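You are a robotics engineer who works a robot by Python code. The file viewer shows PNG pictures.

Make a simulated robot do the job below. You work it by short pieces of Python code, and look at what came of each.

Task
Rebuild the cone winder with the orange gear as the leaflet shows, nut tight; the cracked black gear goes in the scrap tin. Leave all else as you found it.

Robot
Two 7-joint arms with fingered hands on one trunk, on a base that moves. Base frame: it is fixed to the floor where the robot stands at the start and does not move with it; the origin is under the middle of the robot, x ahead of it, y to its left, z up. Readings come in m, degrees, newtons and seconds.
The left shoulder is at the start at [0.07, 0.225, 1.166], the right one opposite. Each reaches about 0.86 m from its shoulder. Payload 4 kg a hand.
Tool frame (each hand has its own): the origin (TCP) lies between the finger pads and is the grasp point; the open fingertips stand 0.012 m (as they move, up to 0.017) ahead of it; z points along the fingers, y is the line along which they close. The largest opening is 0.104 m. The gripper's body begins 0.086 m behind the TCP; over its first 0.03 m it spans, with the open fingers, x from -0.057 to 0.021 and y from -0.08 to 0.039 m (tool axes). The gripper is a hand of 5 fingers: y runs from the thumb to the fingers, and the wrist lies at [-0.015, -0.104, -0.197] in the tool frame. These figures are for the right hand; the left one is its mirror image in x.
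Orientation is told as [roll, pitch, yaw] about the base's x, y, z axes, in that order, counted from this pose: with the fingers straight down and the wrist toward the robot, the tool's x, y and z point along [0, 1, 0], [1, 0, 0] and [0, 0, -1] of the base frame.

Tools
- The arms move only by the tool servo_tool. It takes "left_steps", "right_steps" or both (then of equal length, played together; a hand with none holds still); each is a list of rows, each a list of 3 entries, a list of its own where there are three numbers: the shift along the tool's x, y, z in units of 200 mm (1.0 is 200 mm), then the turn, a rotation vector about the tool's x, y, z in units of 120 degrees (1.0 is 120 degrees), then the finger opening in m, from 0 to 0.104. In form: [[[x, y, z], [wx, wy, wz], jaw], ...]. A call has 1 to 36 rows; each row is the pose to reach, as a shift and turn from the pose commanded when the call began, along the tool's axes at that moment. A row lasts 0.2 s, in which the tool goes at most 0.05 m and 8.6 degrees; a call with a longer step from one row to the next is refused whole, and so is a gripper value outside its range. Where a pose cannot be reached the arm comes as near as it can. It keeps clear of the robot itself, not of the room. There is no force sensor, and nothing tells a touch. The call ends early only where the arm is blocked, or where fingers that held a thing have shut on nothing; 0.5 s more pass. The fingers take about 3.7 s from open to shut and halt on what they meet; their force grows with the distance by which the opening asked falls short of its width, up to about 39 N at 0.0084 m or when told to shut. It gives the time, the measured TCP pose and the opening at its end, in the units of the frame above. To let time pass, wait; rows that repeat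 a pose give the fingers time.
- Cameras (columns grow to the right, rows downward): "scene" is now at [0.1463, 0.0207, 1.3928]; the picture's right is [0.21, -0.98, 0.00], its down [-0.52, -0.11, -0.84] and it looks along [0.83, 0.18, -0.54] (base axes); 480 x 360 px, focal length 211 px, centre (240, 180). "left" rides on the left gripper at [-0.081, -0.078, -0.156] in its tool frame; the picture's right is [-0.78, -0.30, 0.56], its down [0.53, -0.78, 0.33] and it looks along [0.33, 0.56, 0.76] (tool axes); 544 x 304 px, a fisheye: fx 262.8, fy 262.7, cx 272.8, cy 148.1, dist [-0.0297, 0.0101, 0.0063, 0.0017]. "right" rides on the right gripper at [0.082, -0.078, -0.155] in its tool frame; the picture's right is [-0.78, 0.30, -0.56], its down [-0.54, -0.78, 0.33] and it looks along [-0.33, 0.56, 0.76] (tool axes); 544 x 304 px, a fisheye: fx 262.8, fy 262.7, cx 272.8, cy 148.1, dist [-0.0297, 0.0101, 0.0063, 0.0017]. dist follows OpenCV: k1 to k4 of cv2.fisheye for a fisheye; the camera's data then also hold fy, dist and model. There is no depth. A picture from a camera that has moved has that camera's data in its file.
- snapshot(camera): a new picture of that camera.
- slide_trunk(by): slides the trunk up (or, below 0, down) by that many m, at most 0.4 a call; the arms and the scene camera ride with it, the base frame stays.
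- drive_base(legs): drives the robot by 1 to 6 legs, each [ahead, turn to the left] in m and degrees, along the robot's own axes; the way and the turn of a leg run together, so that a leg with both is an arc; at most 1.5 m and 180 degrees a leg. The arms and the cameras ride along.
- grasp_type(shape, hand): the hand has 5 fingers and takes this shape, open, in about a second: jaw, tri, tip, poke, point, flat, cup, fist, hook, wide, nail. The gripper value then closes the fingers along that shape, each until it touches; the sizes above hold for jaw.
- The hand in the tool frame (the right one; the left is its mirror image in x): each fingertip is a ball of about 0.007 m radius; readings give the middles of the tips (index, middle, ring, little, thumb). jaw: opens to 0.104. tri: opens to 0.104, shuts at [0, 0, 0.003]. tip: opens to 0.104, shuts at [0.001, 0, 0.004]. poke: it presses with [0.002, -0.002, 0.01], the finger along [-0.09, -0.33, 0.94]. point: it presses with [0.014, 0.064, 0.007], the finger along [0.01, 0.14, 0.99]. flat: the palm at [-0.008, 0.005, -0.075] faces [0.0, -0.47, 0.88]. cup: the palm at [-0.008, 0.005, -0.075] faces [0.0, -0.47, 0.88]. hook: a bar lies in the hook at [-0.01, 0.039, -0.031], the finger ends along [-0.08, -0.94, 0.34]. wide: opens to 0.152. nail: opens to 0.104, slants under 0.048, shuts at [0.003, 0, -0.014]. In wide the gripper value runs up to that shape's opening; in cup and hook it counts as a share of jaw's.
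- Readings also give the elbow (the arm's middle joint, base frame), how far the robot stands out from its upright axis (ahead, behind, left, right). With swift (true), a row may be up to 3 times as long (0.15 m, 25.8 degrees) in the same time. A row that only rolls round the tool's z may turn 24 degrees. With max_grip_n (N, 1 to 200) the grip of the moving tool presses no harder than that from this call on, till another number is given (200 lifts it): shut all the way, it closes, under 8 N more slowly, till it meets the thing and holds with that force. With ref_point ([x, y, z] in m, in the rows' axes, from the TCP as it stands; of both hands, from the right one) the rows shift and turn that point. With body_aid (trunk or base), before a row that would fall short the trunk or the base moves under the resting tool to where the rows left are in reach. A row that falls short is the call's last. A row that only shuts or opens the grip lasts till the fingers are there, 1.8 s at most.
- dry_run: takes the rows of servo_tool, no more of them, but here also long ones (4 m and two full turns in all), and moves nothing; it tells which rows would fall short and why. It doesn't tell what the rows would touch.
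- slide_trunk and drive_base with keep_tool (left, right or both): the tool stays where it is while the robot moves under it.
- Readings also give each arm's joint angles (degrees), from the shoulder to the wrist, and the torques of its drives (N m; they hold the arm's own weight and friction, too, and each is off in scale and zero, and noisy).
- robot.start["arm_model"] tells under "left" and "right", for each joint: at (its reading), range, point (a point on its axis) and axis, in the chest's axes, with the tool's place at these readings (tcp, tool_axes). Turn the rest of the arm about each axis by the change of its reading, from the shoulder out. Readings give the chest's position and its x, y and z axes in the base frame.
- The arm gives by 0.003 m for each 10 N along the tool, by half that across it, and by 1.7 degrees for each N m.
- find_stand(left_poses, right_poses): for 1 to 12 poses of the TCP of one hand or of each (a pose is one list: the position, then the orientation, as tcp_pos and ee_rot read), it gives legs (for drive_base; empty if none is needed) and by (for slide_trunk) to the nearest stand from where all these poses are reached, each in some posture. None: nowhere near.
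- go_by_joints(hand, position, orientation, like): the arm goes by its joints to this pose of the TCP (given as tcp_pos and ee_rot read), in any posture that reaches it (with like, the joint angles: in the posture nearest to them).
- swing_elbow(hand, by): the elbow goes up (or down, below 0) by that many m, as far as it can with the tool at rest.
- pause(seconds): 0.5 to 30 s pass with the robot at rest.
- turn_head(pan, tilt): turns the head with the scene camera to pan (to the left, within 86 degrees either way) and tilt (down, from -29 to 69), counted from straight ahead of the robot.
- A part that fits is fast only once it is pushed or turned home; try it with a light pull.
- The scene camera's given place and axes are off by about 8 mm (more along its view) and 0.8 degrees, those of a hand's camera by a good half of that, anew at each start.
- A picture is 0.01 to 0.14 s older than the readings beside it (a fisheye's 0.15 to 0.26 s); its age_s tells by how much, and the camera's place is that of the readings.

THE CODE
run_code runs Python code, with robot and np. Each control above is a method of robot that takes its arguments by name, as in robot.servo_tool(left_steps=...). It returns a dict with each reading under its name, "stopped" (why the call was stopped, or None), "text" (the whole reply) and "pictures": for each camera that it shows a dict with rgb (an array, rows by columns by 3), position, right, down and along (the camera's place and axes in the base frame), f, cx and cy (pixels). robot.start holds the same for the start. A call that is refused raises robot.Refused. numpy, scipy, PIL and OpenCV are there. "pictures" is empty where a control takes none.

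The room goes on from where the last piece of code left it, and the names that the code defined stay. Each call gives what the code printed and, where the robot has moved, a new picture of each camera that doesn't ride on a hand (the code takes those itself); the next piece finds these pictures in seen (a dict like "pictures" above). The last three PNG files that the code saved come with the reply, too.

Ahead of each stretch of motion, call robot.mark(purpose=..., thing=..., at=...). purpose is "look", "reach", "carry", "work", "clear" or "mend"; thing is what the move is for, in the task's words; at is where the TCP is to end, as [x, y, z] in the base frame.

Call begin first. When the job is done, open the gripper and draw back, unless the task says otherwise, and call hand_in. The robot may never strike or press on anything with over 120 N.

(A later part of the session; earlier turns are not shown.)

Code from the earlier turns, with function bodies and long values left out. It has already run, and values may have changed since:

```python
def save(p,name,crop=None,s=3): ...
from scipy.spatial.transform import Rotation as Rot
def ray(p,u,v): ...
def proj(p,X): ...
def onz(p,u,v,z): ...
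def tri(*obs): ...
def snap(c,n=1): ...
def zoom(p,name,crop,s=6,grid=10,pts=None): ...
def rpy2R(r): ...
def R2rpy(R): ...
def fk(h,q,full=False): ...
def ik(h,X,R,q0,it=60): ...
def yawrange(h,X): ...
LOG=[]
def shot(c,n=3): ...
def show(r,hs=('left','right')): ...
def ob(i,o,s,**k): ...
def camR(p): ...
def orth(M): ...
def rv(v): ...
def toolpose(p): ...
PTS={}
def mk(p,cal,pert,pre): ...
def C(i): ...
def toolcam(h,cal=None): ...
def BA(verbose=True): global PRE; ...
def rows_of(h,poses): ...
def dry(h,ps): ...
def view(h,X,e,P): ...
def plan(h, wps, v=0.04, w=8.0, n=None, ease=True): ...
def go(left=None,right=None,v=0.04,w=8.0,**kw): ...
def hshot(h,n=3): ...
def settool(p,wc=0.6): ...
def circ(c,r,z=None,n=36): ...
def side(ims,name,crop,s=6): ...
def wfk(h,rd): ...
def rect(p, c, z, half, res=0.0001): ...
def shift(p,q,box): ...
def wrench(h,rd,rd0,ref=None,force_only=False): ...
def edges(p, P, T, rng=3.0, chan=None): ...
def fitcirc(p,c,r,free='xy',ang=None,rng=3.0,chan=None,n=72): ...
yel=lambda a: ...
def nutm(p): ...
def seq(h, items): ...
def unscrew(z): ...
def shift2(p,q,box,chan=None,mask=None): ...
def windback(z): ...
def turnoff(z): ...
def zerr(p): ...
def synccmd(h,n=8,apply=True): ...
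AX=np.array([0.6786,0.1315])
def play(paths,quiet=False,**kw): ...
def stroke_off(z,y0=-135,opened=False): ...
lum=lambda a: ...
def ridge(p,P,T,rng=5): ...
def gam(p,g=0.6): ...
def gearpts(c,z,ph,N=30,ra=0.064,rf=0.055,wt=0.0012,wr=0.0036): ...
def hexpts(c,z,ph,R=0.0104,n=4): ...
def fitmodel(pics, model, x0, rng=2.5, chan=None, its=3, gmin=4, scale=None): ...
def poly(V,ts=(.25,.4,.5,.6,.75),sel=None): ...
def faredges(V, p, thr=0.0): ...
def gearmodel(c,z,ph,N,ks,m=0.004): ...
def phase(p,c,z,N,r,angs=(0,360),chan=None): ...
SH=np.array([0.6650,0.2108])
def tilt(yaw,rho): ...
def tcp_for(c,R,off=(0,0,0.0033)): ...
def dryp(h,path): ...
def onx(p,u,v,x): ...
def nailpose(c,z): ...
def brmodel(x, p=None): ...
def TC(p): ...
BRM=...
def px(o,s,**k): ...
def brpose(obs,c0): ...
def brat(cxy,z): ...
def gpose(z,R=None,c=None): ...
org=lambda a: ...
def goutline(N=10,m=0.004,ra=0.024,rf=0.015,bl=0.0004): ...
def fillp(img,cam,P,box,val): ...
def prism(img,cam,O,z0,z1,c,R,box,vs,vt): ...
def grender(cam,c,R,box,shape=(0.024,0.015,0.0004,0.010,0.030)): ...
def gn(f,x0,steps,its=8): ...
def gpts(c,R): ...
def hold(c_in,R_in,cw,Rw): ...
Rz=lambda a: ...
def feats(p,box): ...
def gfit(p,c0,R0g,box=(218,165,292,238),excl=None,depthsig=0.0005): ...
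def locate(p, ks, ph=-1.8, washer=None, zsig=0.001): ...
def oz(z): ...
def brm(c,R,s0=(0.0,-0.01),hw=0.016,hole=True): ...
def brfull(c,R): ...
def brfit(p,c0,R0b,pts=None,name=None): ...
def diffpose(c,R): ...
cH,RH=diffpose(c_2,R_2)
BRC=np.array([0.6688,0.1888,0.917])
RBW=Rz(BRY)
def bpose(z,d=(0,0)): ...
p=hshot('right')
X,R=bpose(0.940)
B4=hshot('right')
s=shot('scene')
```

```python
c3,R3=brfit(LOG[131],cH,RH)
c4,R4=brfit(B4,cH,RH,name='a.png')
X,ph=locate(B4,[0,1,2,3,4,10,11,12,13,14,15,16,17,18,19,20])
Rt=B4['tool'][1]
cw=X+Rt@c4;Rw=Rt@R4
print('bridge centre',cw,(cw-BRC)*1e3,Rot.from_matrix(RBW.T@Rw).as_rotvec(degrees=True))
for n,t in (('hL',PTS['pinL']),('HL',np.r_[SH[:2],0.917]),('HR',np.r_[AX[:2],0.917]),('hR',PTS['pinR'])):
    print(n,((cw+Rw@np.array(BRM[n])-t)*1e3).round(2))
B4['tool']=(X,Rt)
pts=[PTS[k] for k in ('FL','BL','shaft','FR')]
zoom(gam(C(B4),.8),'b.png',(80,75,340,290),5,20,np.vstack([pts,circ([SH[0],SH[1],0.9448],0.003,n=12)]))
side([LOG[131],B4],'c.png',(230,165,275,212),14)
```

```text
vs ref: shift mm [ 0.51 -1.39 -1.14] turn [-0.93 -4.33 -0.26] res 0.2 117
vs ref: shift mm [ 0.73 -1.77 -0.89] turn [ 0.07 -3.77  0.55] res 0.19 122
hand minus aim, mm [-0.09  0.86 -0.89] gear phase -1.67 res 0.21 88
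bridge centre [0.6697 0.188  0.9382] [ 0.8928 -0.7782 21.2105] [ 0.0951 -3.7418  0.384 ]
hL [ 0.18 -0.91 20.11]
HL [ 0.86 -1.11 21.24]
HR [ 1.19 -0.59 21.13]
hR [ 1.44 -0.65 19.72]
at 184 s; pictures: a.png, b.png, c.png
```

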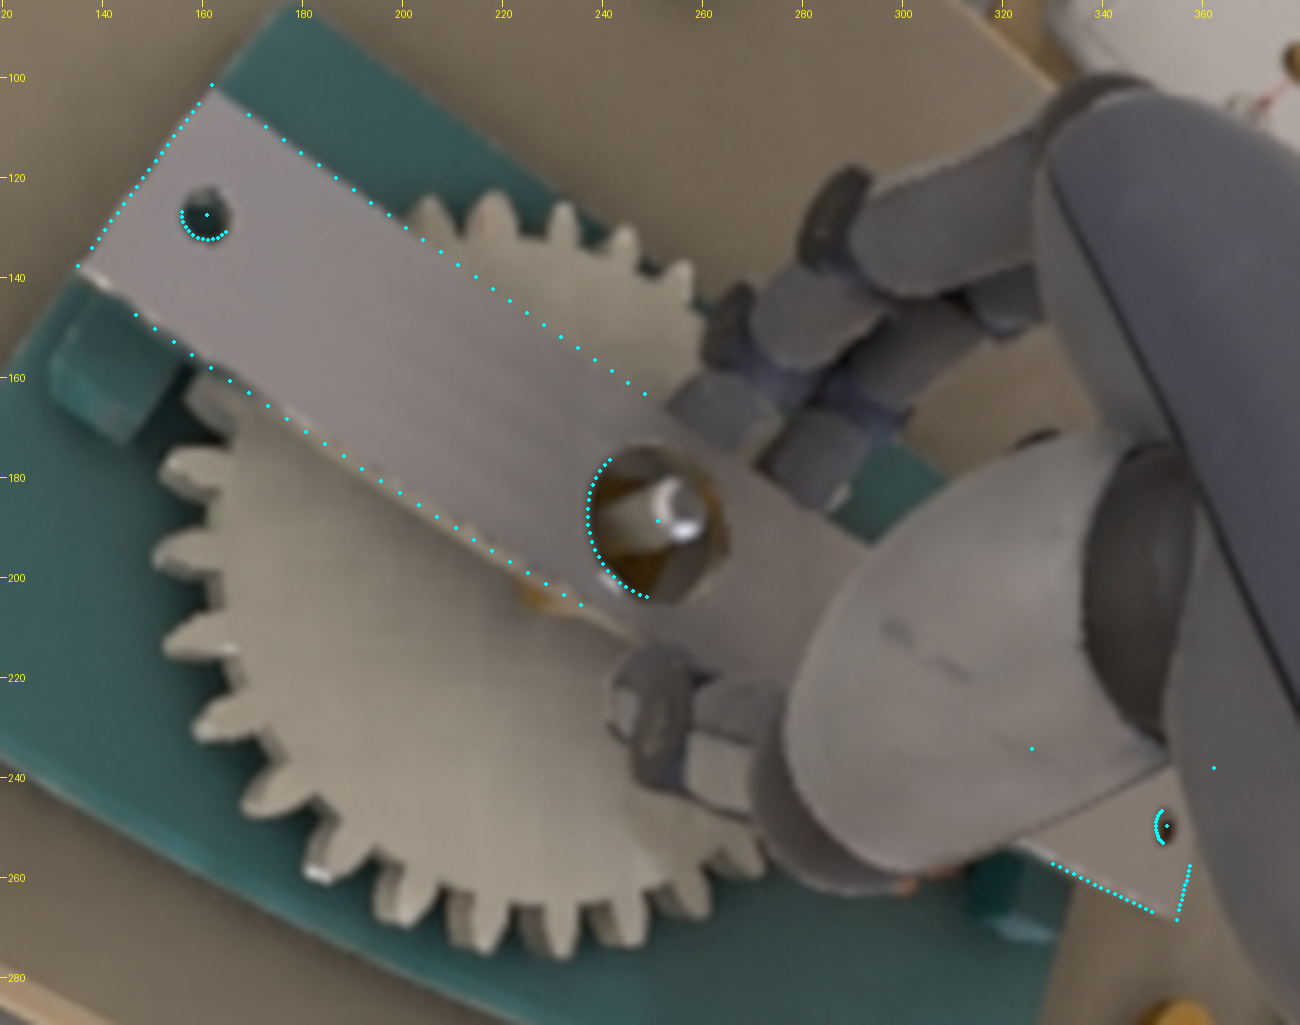

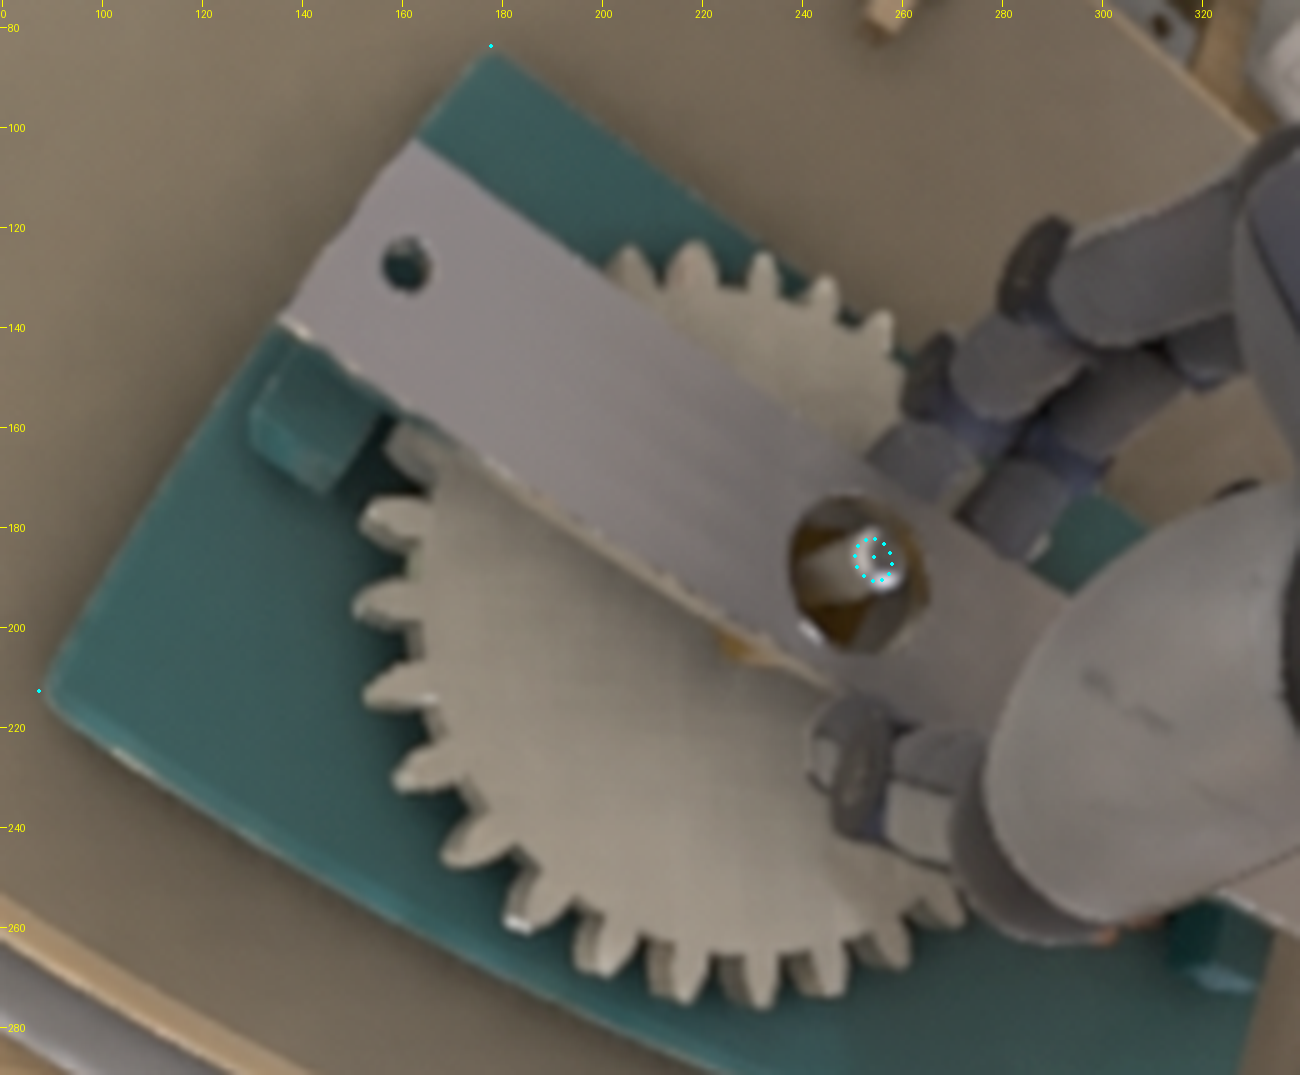

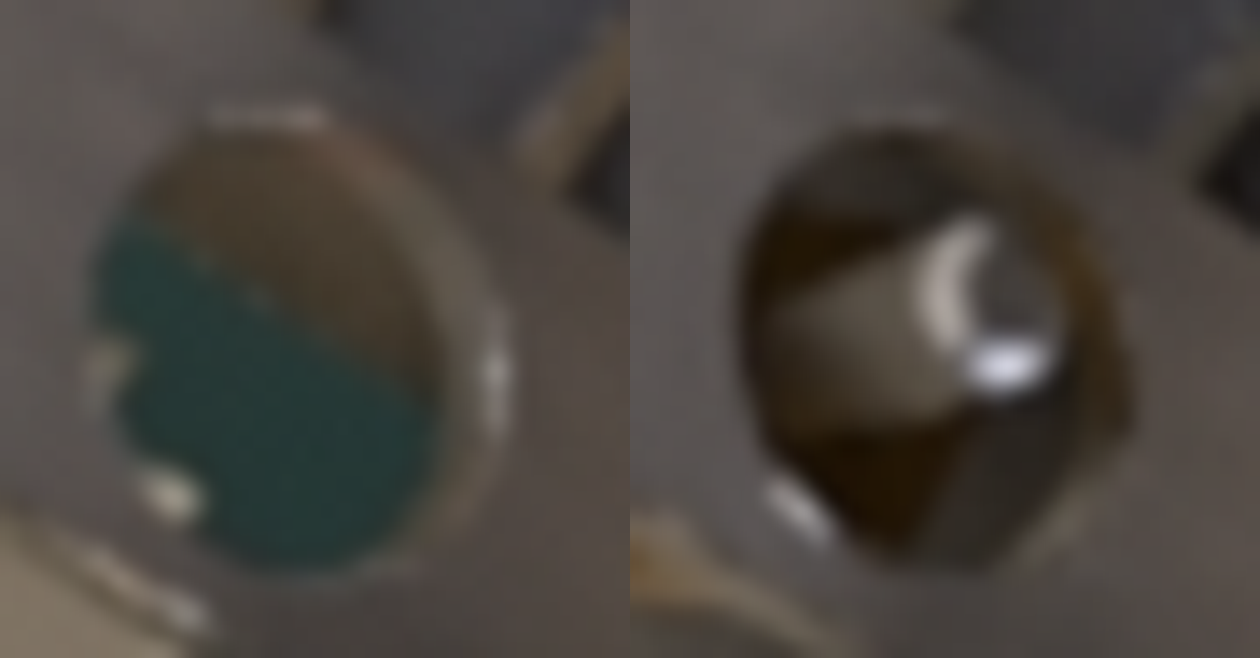

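```python
cam=C(B4)
print('shaft ring',onz(cam,255.3,186.5,0.944)[:2]-SH[:2])
for zb in (0.938,0.939,0.940):
    print(zb,'HL',((onz(cam,251.4,189.5,zb)[:2]-SH[:2])*1e3).round(2),'hL',((onz(cam,160.7,127.5,zb)[:2]-PTS['pinL'][:2])*1e3).round(2),'hR',((onz(cam,352.8,250.0,zb)[:2]-PTS['pinR'][:2])*1e3).round(2))
    print('  LB',((onz(cam,161.8,101.5,zb)[:2]-PTS['brLB'][:2])*1e3).round(2),'LF',((onz(cam,135,137.7,zb)[:2]-PTS['brLF'][:2])*1e3).round(2),'RF',((onz(cam,354.8,268.5,zb)[:2]-PTS['brRF'][:2])*1e3).round(2))
side([LOG[131],B4],'a.png',(128,95,178,150),12)
side([LOG[131],B4],'b.png',(310,232,365,280),12)
print([ (p['id'],p['cam'],np.round(p['cmd'][0],4).tolist()) for p in LOG[58:75] if 'cmd' in p])
```

```text
shaft ring [ 0.0011 -0.0009]
0.938 HL [ 0.64 -1.68] hL [ 0.31 -0.76] hR [ 1.14 -0.74]
  LB [ 0.76 -0.65] LF [-0.33 -1.29] RF [0.91 0.4 ]
0.939 HL [ 0.06 -1.35] hL [-0.19 -0.91] hR [0.43 0.35]
  LB [ 0.17 -0.88] LF [-0.71 -1.48] RF [0.29 1.56]
0.94 HL [-0.52 -1.01] hL [-0.68 -1.06] hR [-0.29  1.44]
  LB [-0.42 -1.12] LF [-1.09 -1.68] RF [-0.33  2.72]
[(58, 'left', [0.6639, 0.2105, 0.9311]), (59, 'right', [0.695, -0.02, 1.04]), (60, 'left', [0.6639, 0.2105, 0.9311]), (61, 'left', [0.6639, 0.2105, 0.9671]), (62, 'right', [0.695, -0.02, 1.04]), (63, 'right', [0.6668, 0.2019, 0.975]), (64, 'left', [0.575, 0.545, 1.03]), (65, 'right', [0.6668, 0.2019, 0.9195]), (67, 'left', [0.575, 0.545, 1.03]), (68, 'right', [0.6668, 0.2019, 0.9195]), (69, 'right', [0.6668, 0.2019, 0.9285]), (71, 'left', [0.575, 0.545, 1.03]), (72, 'right', [0.6687, 0.191, 0.958]), (73, 'left', [0.575, 0.545, 1.03])]
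at 184 s; pictures: a.png, b.png
```

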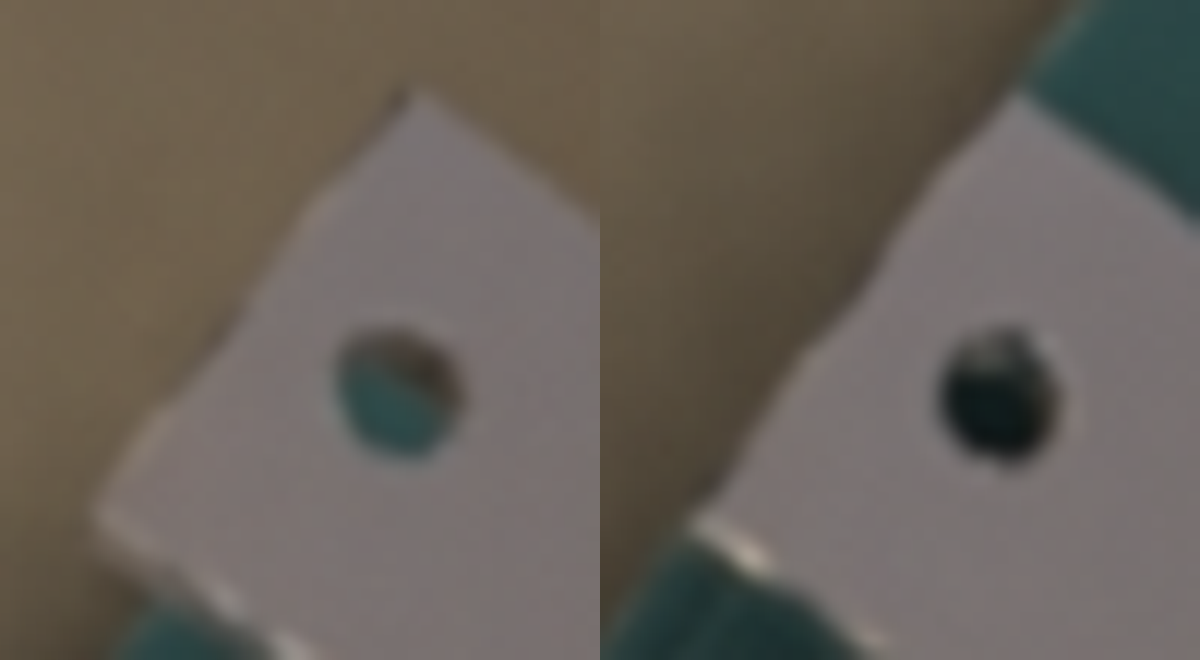

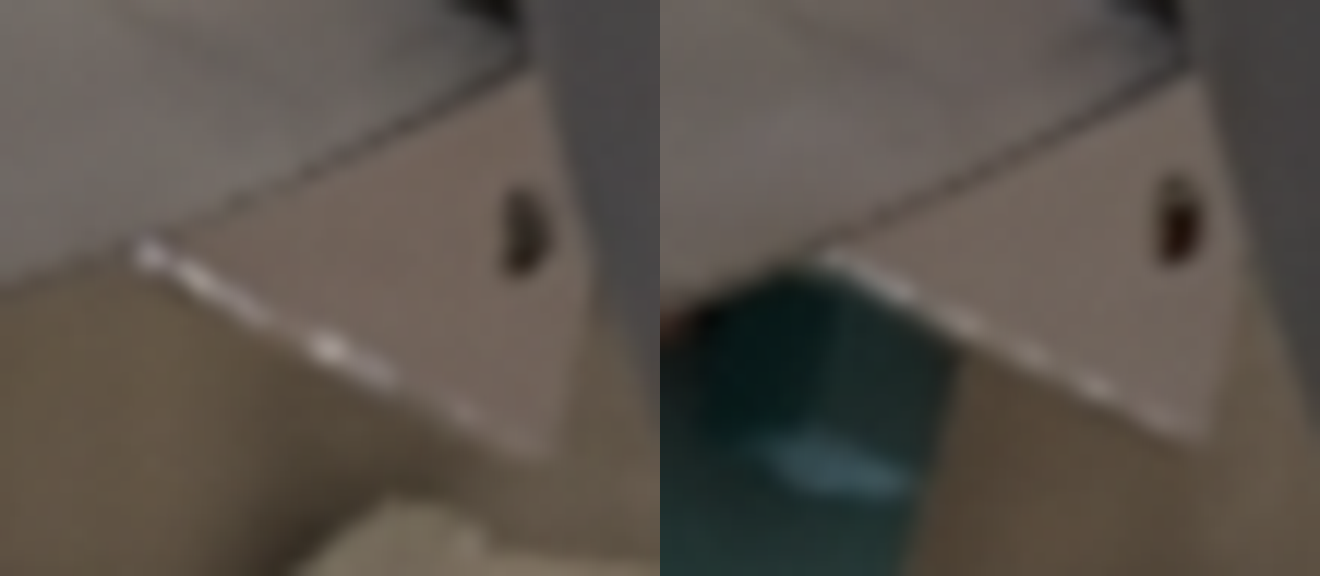

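```python
P65=LOG[65];settool(P65,.4)
X,ph=locate(P65,[1,2,3,4,10,11,12,13,14,15,16,17,18])
P65['tool']=(X,P65['tool'][1])
zoom(gam(P65,.8),'a.png',(125,95,385,280),5)
zoom(gam(P65,.8),'b.png',(230,160,300,215),16,5)
zoom(gam(P65,.8),'c.png',(135,100,195,155),16,5)
```

```text
hand minus aim, mm [-0.09 -0.55  0.55] gear phase -1.67 res 0.3 72
at 184 s; pictures: a.png, b.png, c.png
```

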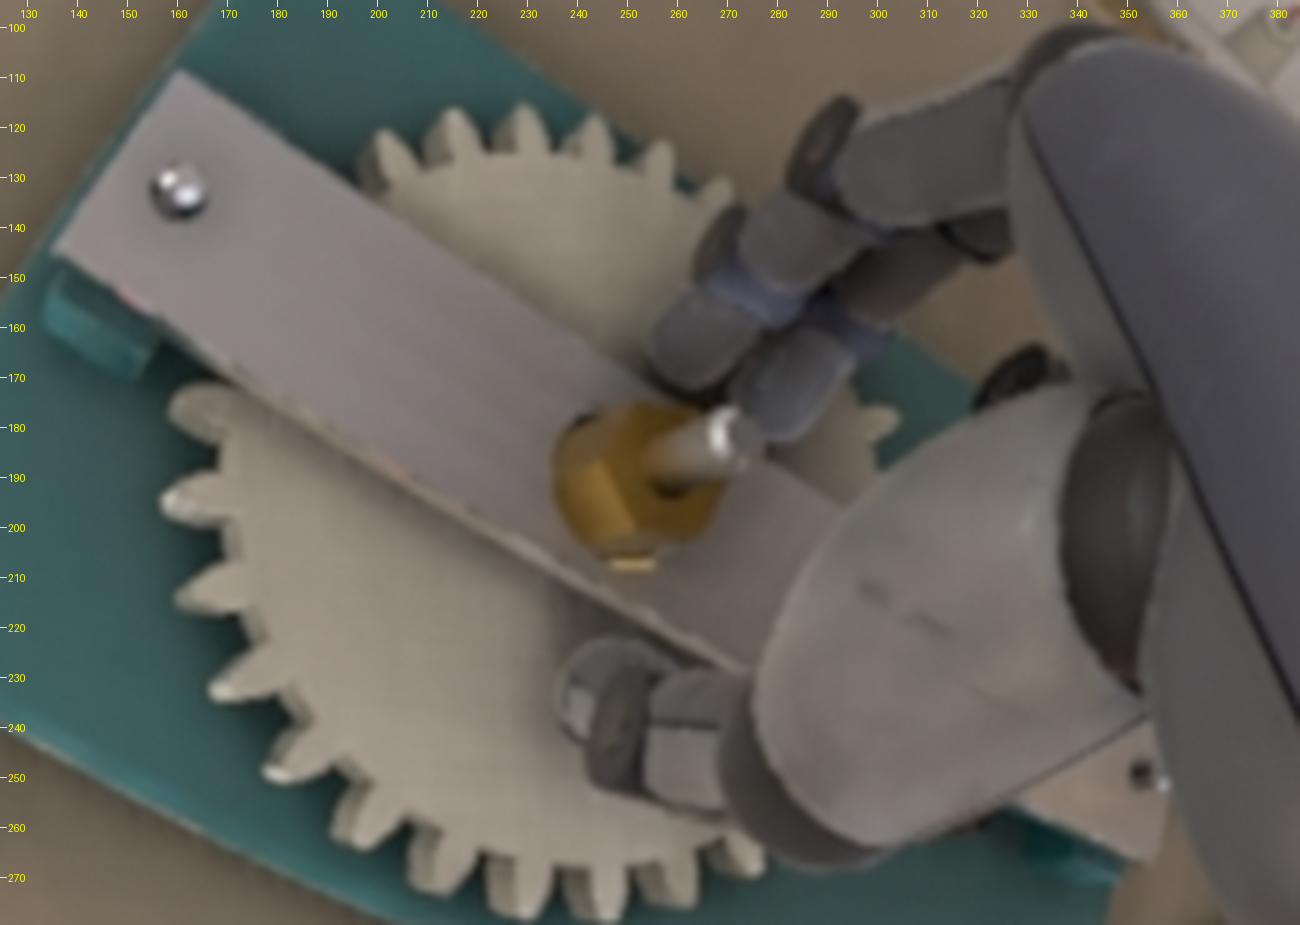

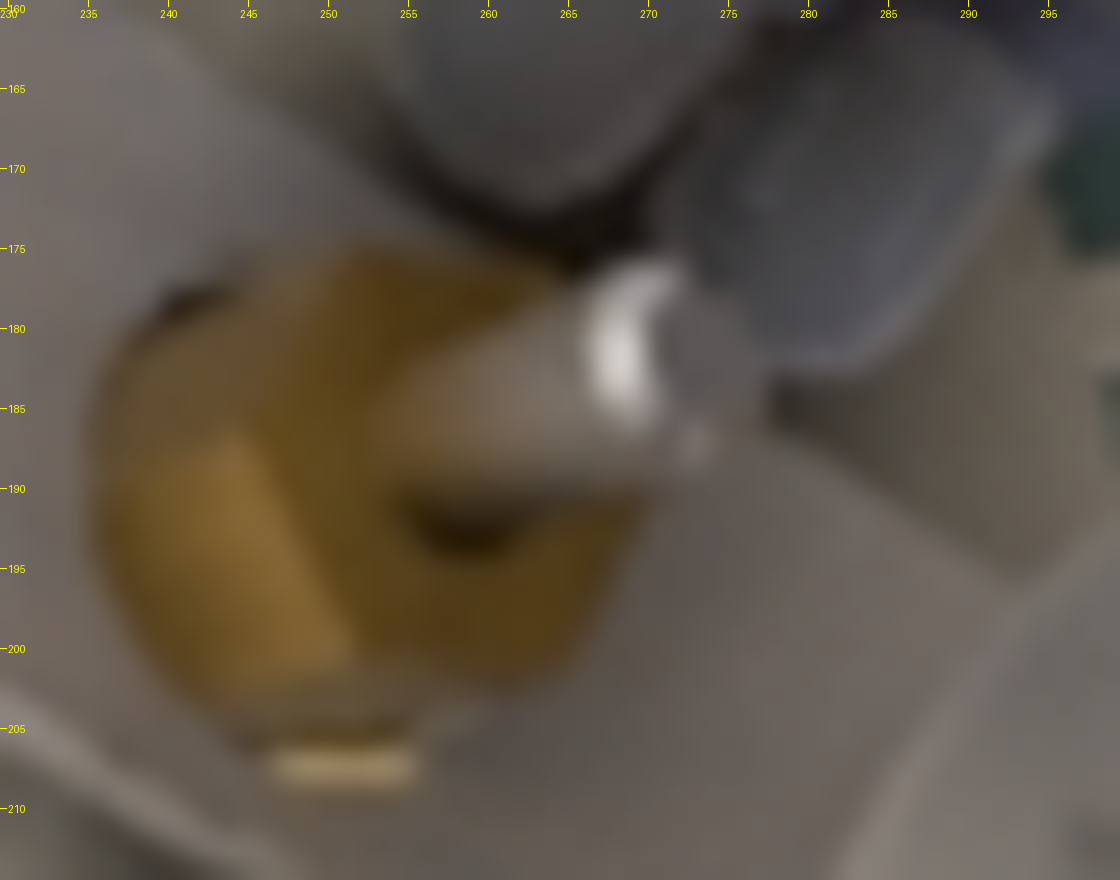

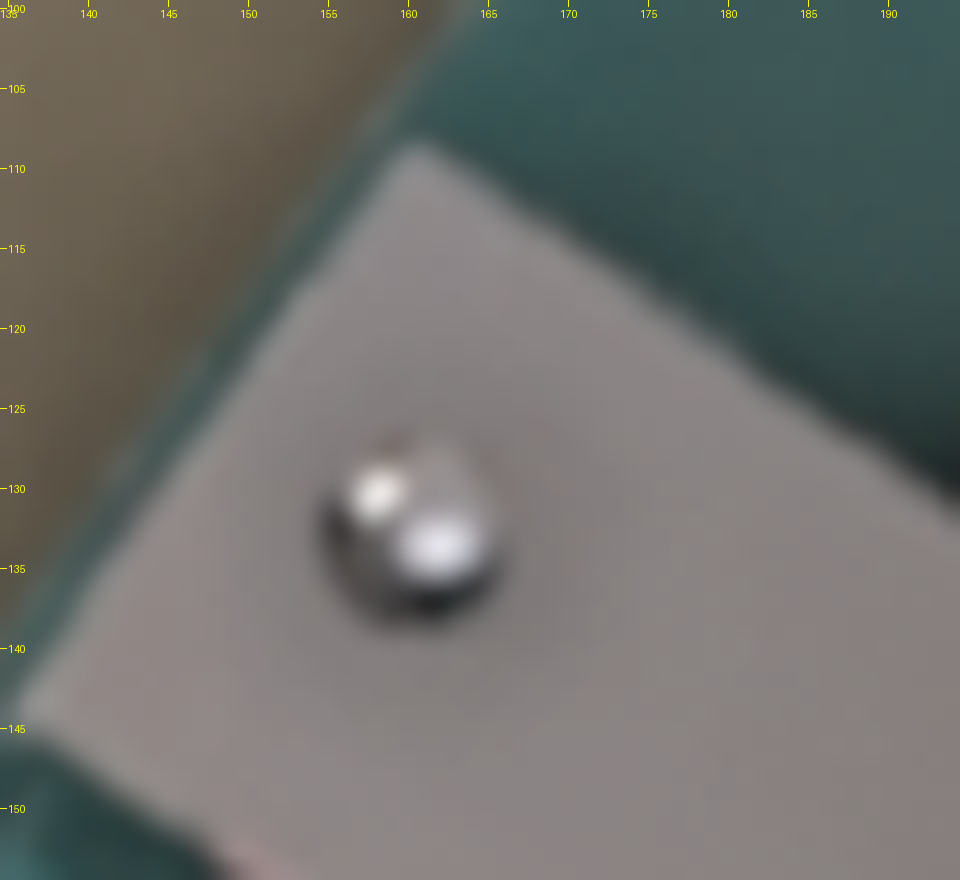

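```python
cam=C(P65);zb=0.917
print('shaft ring',onz(cam,271.9,182.4,0.944)[:2]-SH[:2])
print(zb,'HL',((onz(cam,248.5,191.2,zb)[:2]-SH[:2])*1e3).round(2),'hL',((onz(cam,159.8,133.3,zb)[:2]-PTS['pinL'][:2])*1e3).round(2),'hR',((onz(cam,352.5,249.3,zb)[:2]-PTS['pinR'][:2])*1e3).round(2))
print('  LB',((onz(cam,160.0,107.6,zb)[:2]-PTS['brLB'][:2])*1e3).round(2),'LF',((onz(cam,134.6,143.7,zb)[:2]-PTS['brLF'][:2])*1e3).round(2),'RF',((onz(cam,355.3,267,zb)[:2]-PTS['brRF'][:2])*1e3).round(2))
X,Rt=P65['tool']
c0=Rt.T@(BRC-X);R0b=Rt.T@RBW
c,R=brfit(P65,c0,R0b,name='a.png')
# constrained fits in the world: x,y,yaw at a given height
def wfit(p,z,pitch=0):
    x,e,n=fitmodel([C(p)],lambda x,q:brfull(np.array([BRC[0]+x[0],BRC[1]+x[1],z]),RBW@rv([x[3],0,x[2]])),np.zeros(4),rng=2.5,gmin=3)
    print(z,(x[:2]*1e3).round(2),np.degrees(x[2:]).round(2),e,n)
for z in (0.916,0.917,0.918): wfit(P65,z)
for z in (0.937,0.938,0.939,0.940): wfit(B4,z)
```

```text
shaft ring [ 0.0012 -0.0006]
0.917 HL [-0.3   0.83] hL [ 0.22 -0.36] hR [-0.02  1.6 ]
  LB [ 0.21 -0.34] LF [-0.08 -0.56] RF [0.87 2.11]
vs ref: shift mm [ 0.97 -0.09 -1.67] turn [-0.57 -6.32  0.18] res 0.28 134
0.916 [ 0.7  -0.27] [0.47 0.26] 0.2 123
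0.917 [ 0.38 -0.54] [0.72 0.93] 0.21 123
0.918 [-0.01 -0.82] [0.99 1.57] 0.2 122
0.937 [ 1.45 -0.69] [ 0.11 -0.24] 0.4 124
0.938 [ 1.01 -0.68] [0.31 0.23] 0.3 124
0.939 [ 0.53 -0.71] [0.51 0.67] 0.32 123
0.94 [-0.14 -1.3 ] [1.08 1.51] 0.31 123
at 184 s; pictures: a.png
```

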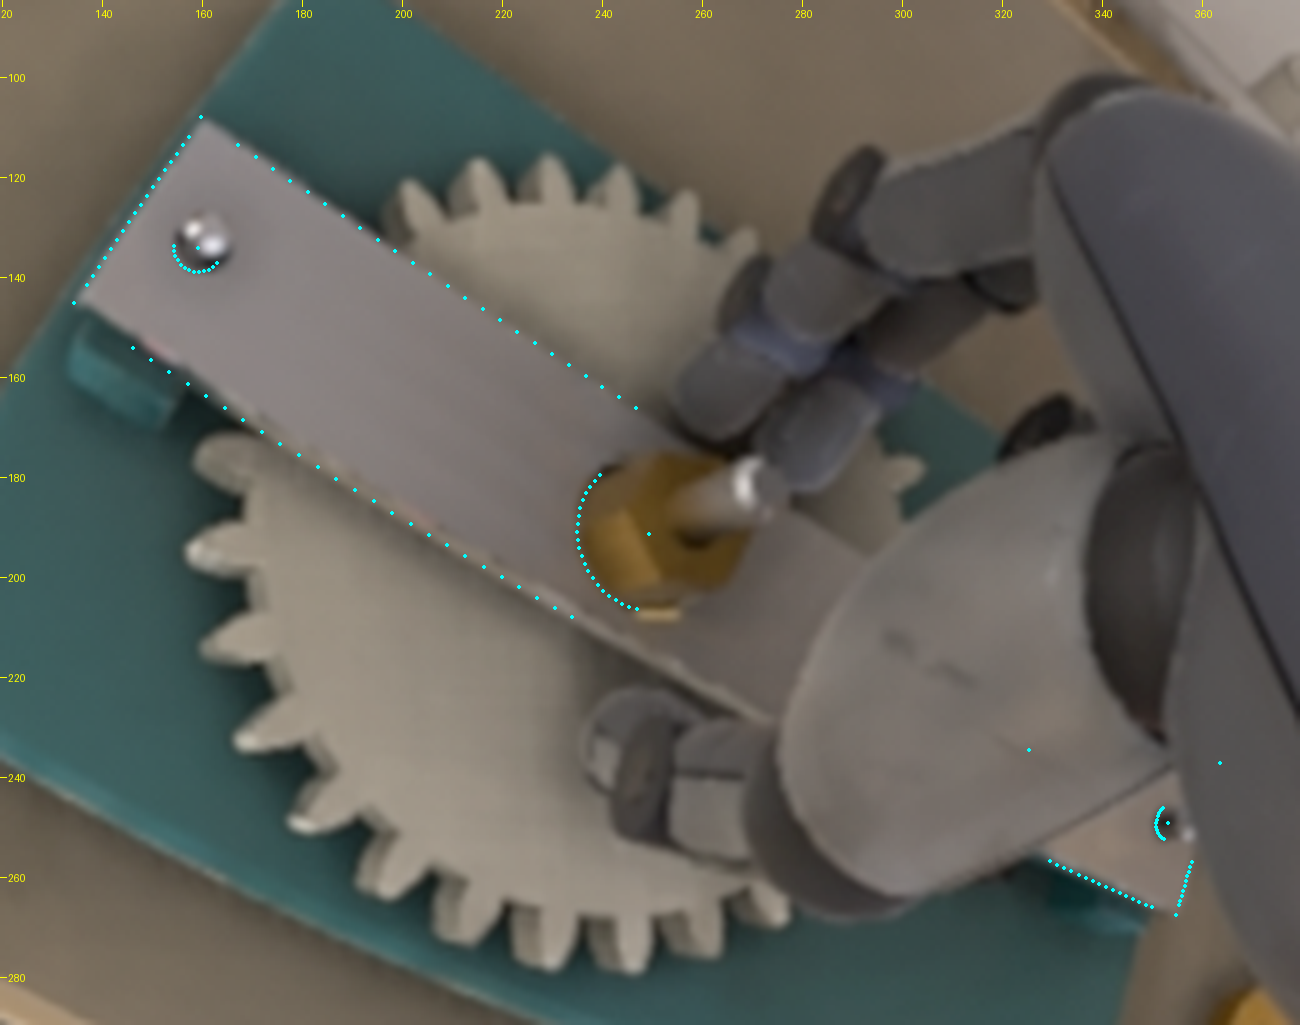

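```python
X,R=bpose(0.9275,(0,0.0005))
r=go(right=[(X,R,None)],v=0.004)
B5=hshot('right');settool(B5,.4);print(zerr(B5))
X,ph=locate(B5,[1,2,3,4,10,11,12,13,14,15,16,17,18]);B5['tool']=(X,B5['tool'][1])
for box in [(150,116,172,138),(345,240,358,262),(156,98,176,116)]:
    print(shift2(B4,B5,box))
for z in (0.925,0.9265,0.928): wfit(B5,z)
zoom(gam(B5,.8),'a.png',(125,95,385,280),5)
s=shot('scene');zoom(s,'b.png',(175,140,285,220),10)
```

```text
right t 185.0 cmd [0.6665 0.1989 0.9275] [-1.1 -1.  10.8] err mm [-1.3 -1.  -0.7] deg [ 0.02 -0.   -0.21] w 0.0261 
   q [92.8, 9.5, -116.8, 100.4, -131.7, 73.3, -70.0] tau [23.99, -1.04, 4.18, -1.91, -1.61, 0.61, 0.09] chest z 1.2557
pic 135 right cam-derived minus cmd [-0.  -1.1 -0.4] [ 0.01  0.2  -0.35]
-2.9841880563763468e-05
hand minus aim, mm [ 0.8  -0.12 -0.32] gear phase -1.5 res 0.35 73
[0.19 0.12 0.98]
[0.31 0.06 0.97]
[-0.65 -0.06  0.99]
0.925 [ 1.41 -0.79] [ 0.5  -0.91] 0.28 92
0.9265 [ 1.75 -1.04] [ 0.28 -0.02] 0.2 119
0.928 [ 0.89 -0.52] [0.52 0.47] 0.21 104
at 185 s; pictures: scene, a.png, b.png
```

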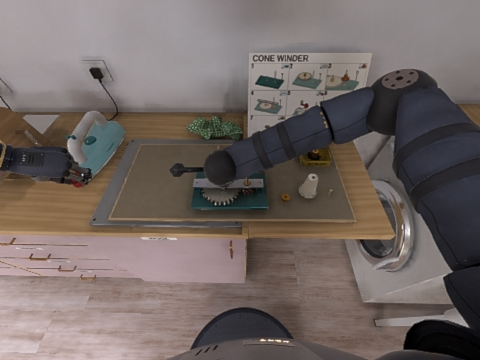

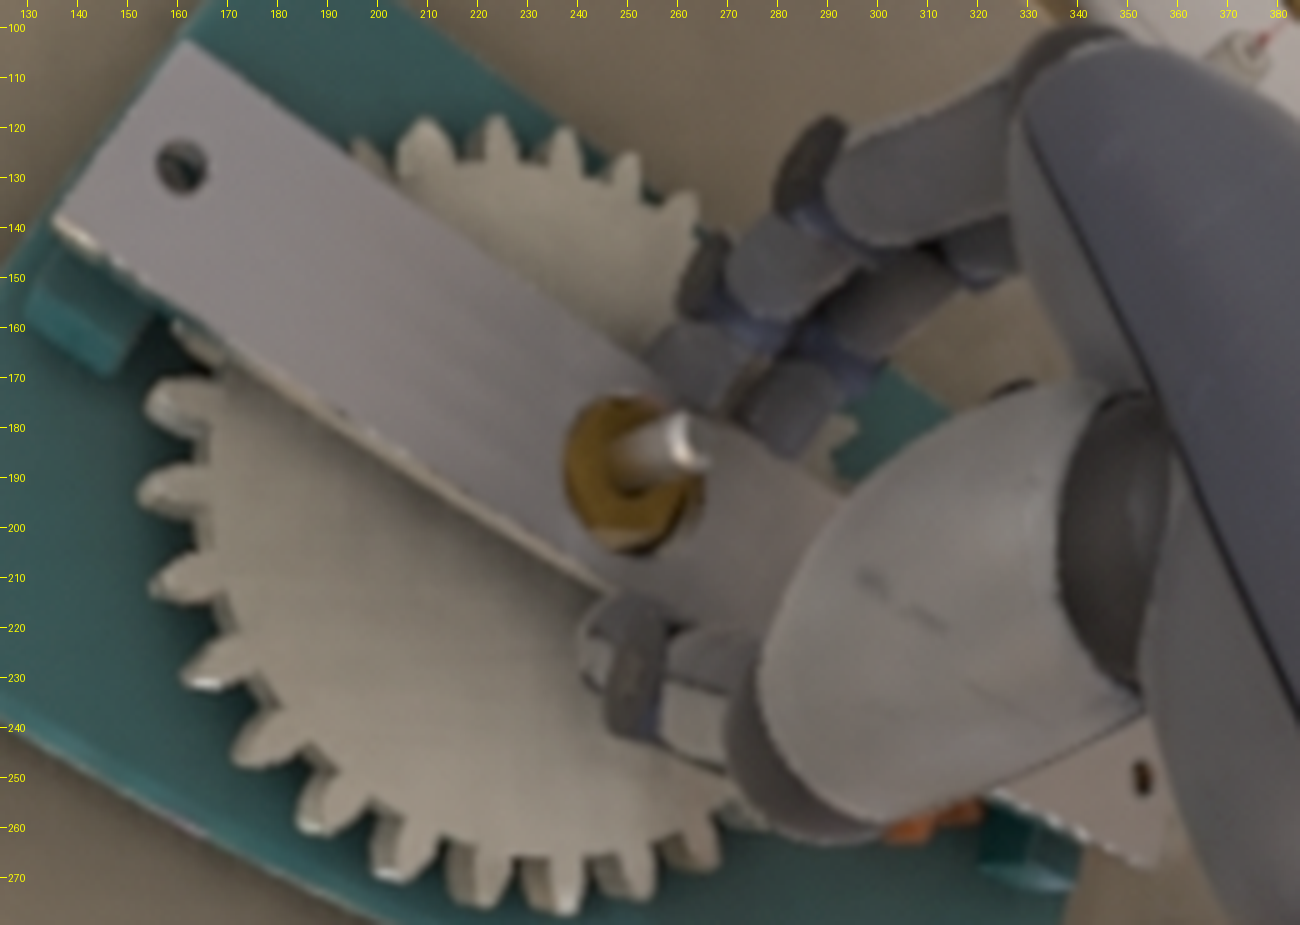

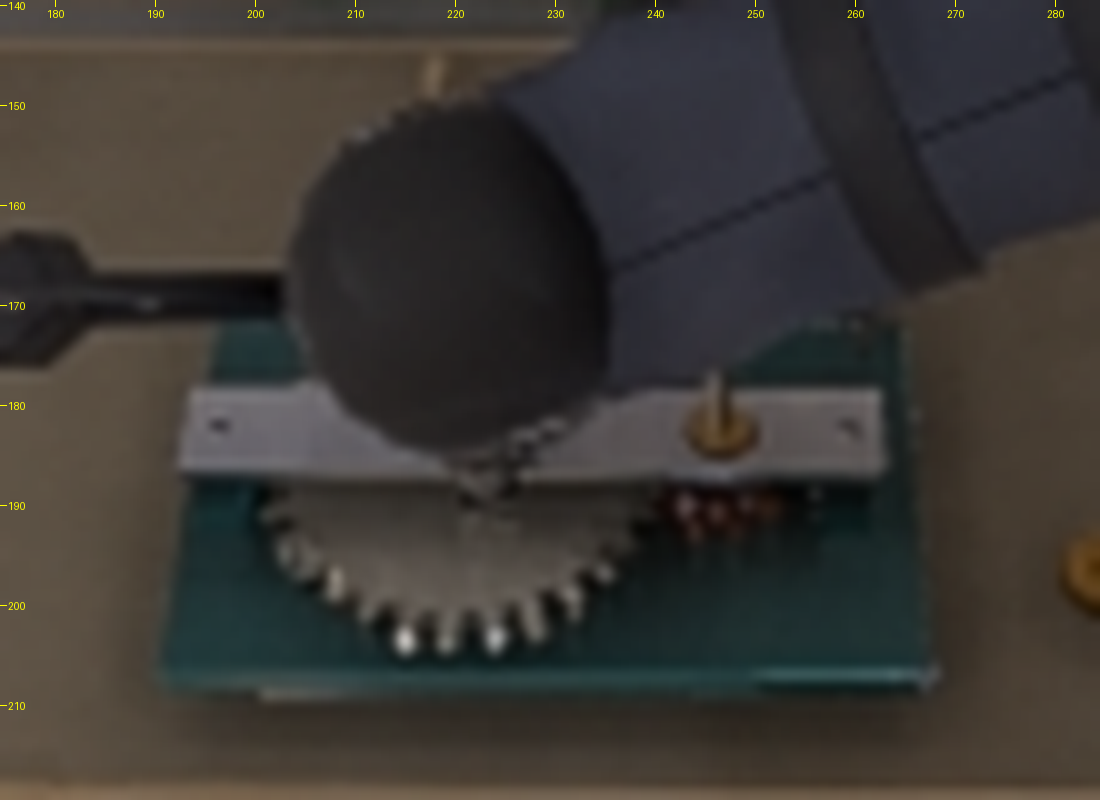

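```python
X,R=bpose(0.9205,(-0.0003,0.0005))
r=go(right=[(X,R,None)],v=0.003)
B6=hshot('right');settool(B6,.4);print(zerr(B6))
X,ph=locate(B6,[1,2,3,4,10,11,12,13,14,15,16,17,18]);B6['tool']=(X,B6['tool'][1])
for box in [(130,128,150,148),(345,256,360,272),(156,98,176,116)]:
    print(shift2(B5,B6,box))
for z in (0.919,0.921,0.923): wfit(B6,z)
zoom(gam(B6,.8),'a.png',(125,95,385,280),5)
s=shot('scene');zoom(s,'b.png',(175,140,285,220),10)
```

```text
right t 186.0 cmd [0.6662 0.1989 0.9205] [-1.1 -1.  10.8] err mm [0.4 0.1 0.5] deg [ 0.02 -0.   -0.31] w 0.0261 
   q [92.1, 9.2, -117.2, 99.7, -132.3, 73.0, -69.7] tau [23.58, -0.69, 3.91, -1.47, -1.3, 0.48, 0.04] chest z 1.2557
pic 137 right cam-derived minus cmd [ 1.5  0.4 -0.3] [ 0.02  0.25 -0.21]
0.0007439986618443806
hand minus aim, mm [ 0.97 -0.28  0.07] gear phase -1.79 res 0.48 76
[ 1.09 -3.15  0.96]
[-2.77  0.75  0.93]
[ 1.31 -2.16  1.  ]
0.919 [ 0.93 -1.34] [0.47 1.25] 0.21 99
0.921 [ 0.15 -1.42] [0.19 0.45] 0.2 94
0.923 [-0.19 -0.43] [-0.1   1.03] 0.35 85
at 186 s; pictures: scene, a.png, b.png
```

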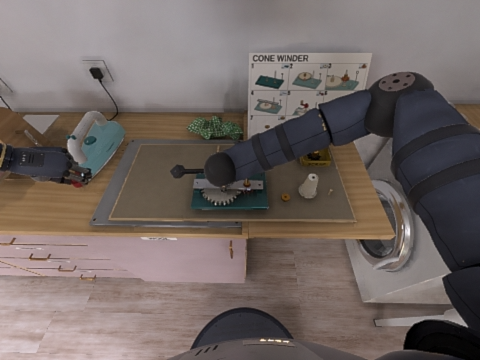

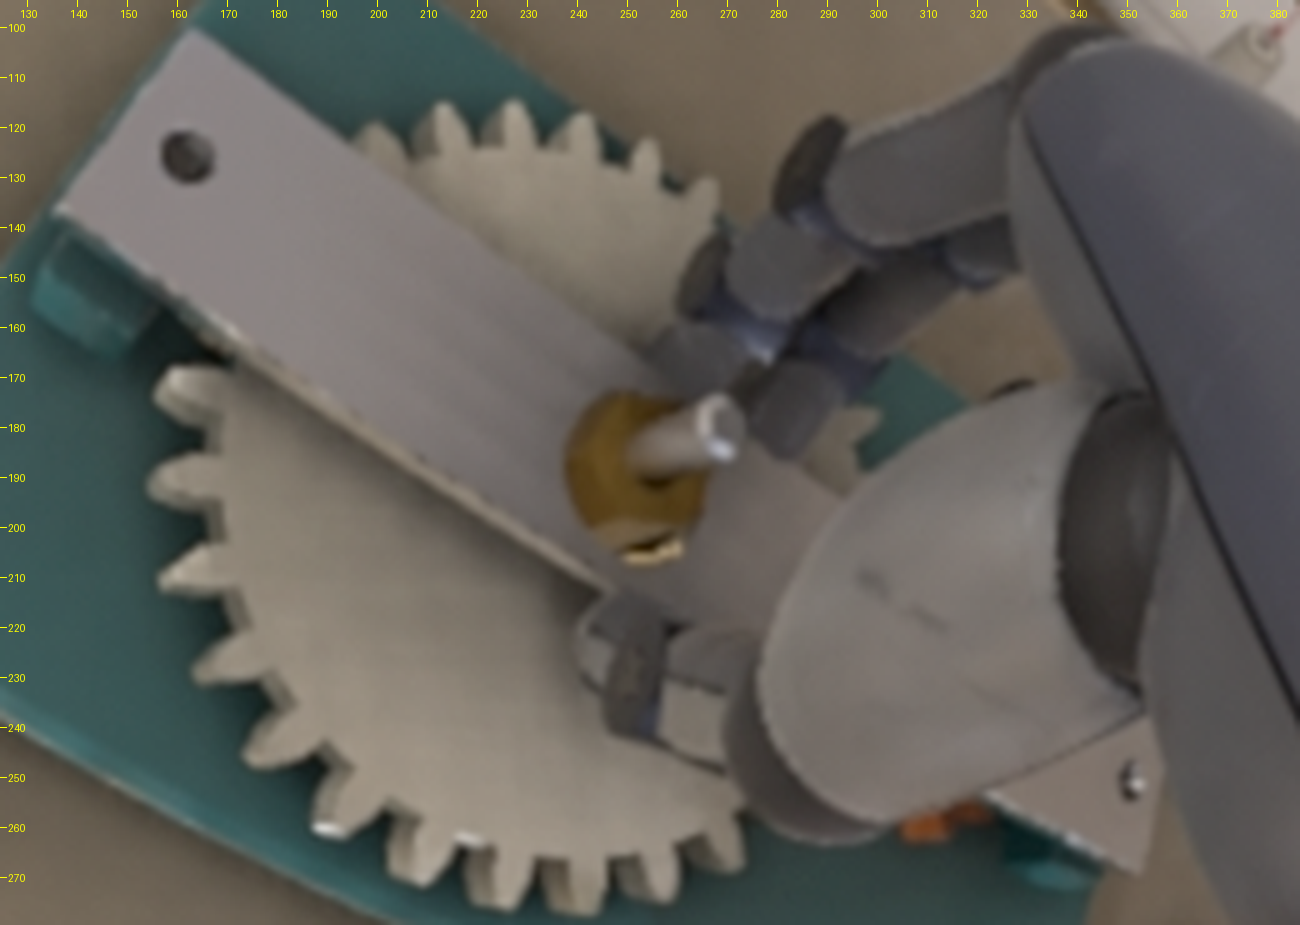

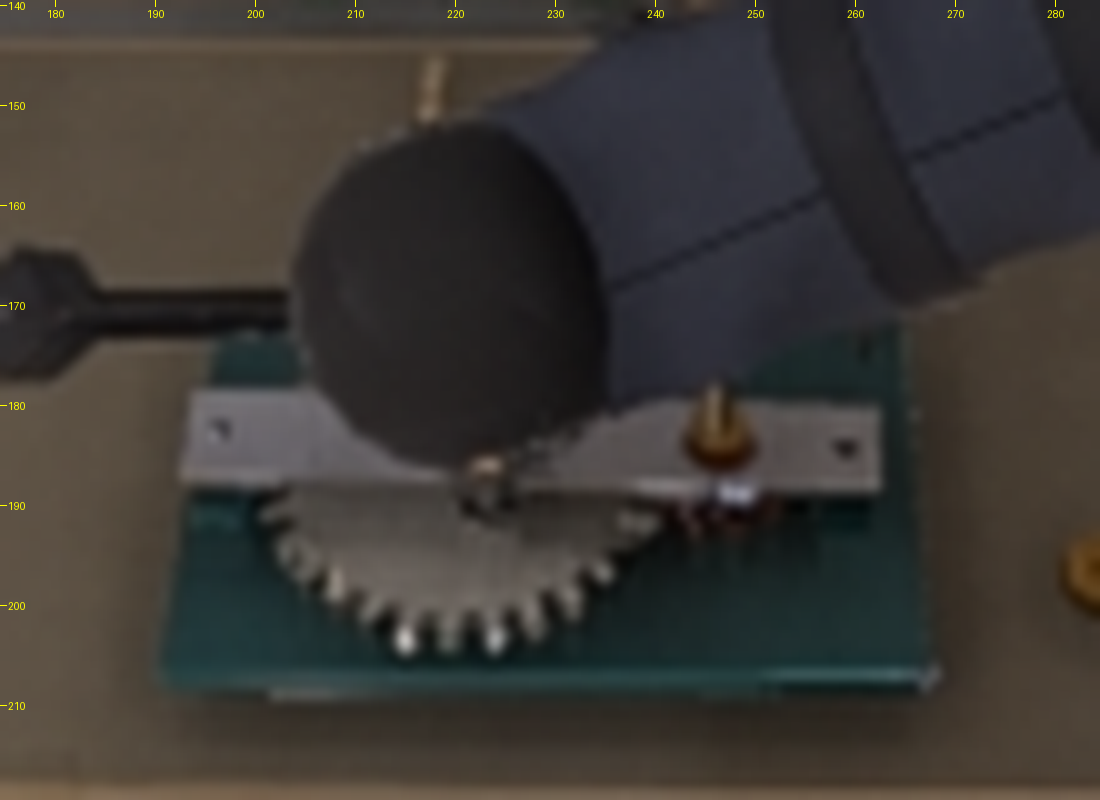

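```python
side([gam(B5,.6),gam(B6,.6),gam(P65,.6)],'a.png',(148,114,176,144),16)
side([gam(B5,.6),gam(B6,.6),gam(P65,.6)],'b.png',(228,165,280,215),9)
def wfit6(p,z):
    f=lambda x:(np.array([BRC[0]+x[0],BRC[1]+x[1],z+x[4]]),RBW@rv([x[3],0,x[2]]))
    x,e,n=fitmodel([C(p)],lambda x,q:brfull(*f(x)),np.zeros(5),rng=3.5,gmin=3,its=5)
    print(z,(x[:2]*1e3).round(2),np.degrees(x[2:4]).round(2),'z',round(z+x[4],4),e,n)
wfit6(P65,0.917);wfit6(B5,0.9275);wfit6(B6,0.921)
c6,R6=brfit(B6,c4,R4,pts={'hL':(162,126),'HL':(251.5,188.7),'hR':(350.7,250.5),'LB':(162.8,99.5),'LF':(135.3,136),'RF':(352.5,269.3)},name='c.png')
```

```text
0.917 [-0.26 -0.97] [1.14 1.92] z 0.9186 0.19 120
0.9275 [ 1.76 -1.05] [ 0.26 -0.03] z 0.9265 0.2 119
0.921 [ 1.05 -1.19] [-0.44  0.35] z 0.9209 0.3 108
vs ref: shift mm [-0.55  0.15  0.38] turn [ 1.28 -0.79 -0.31] res 0.22 127
at 186 s; pictures: a.png, b.png, c.png
```

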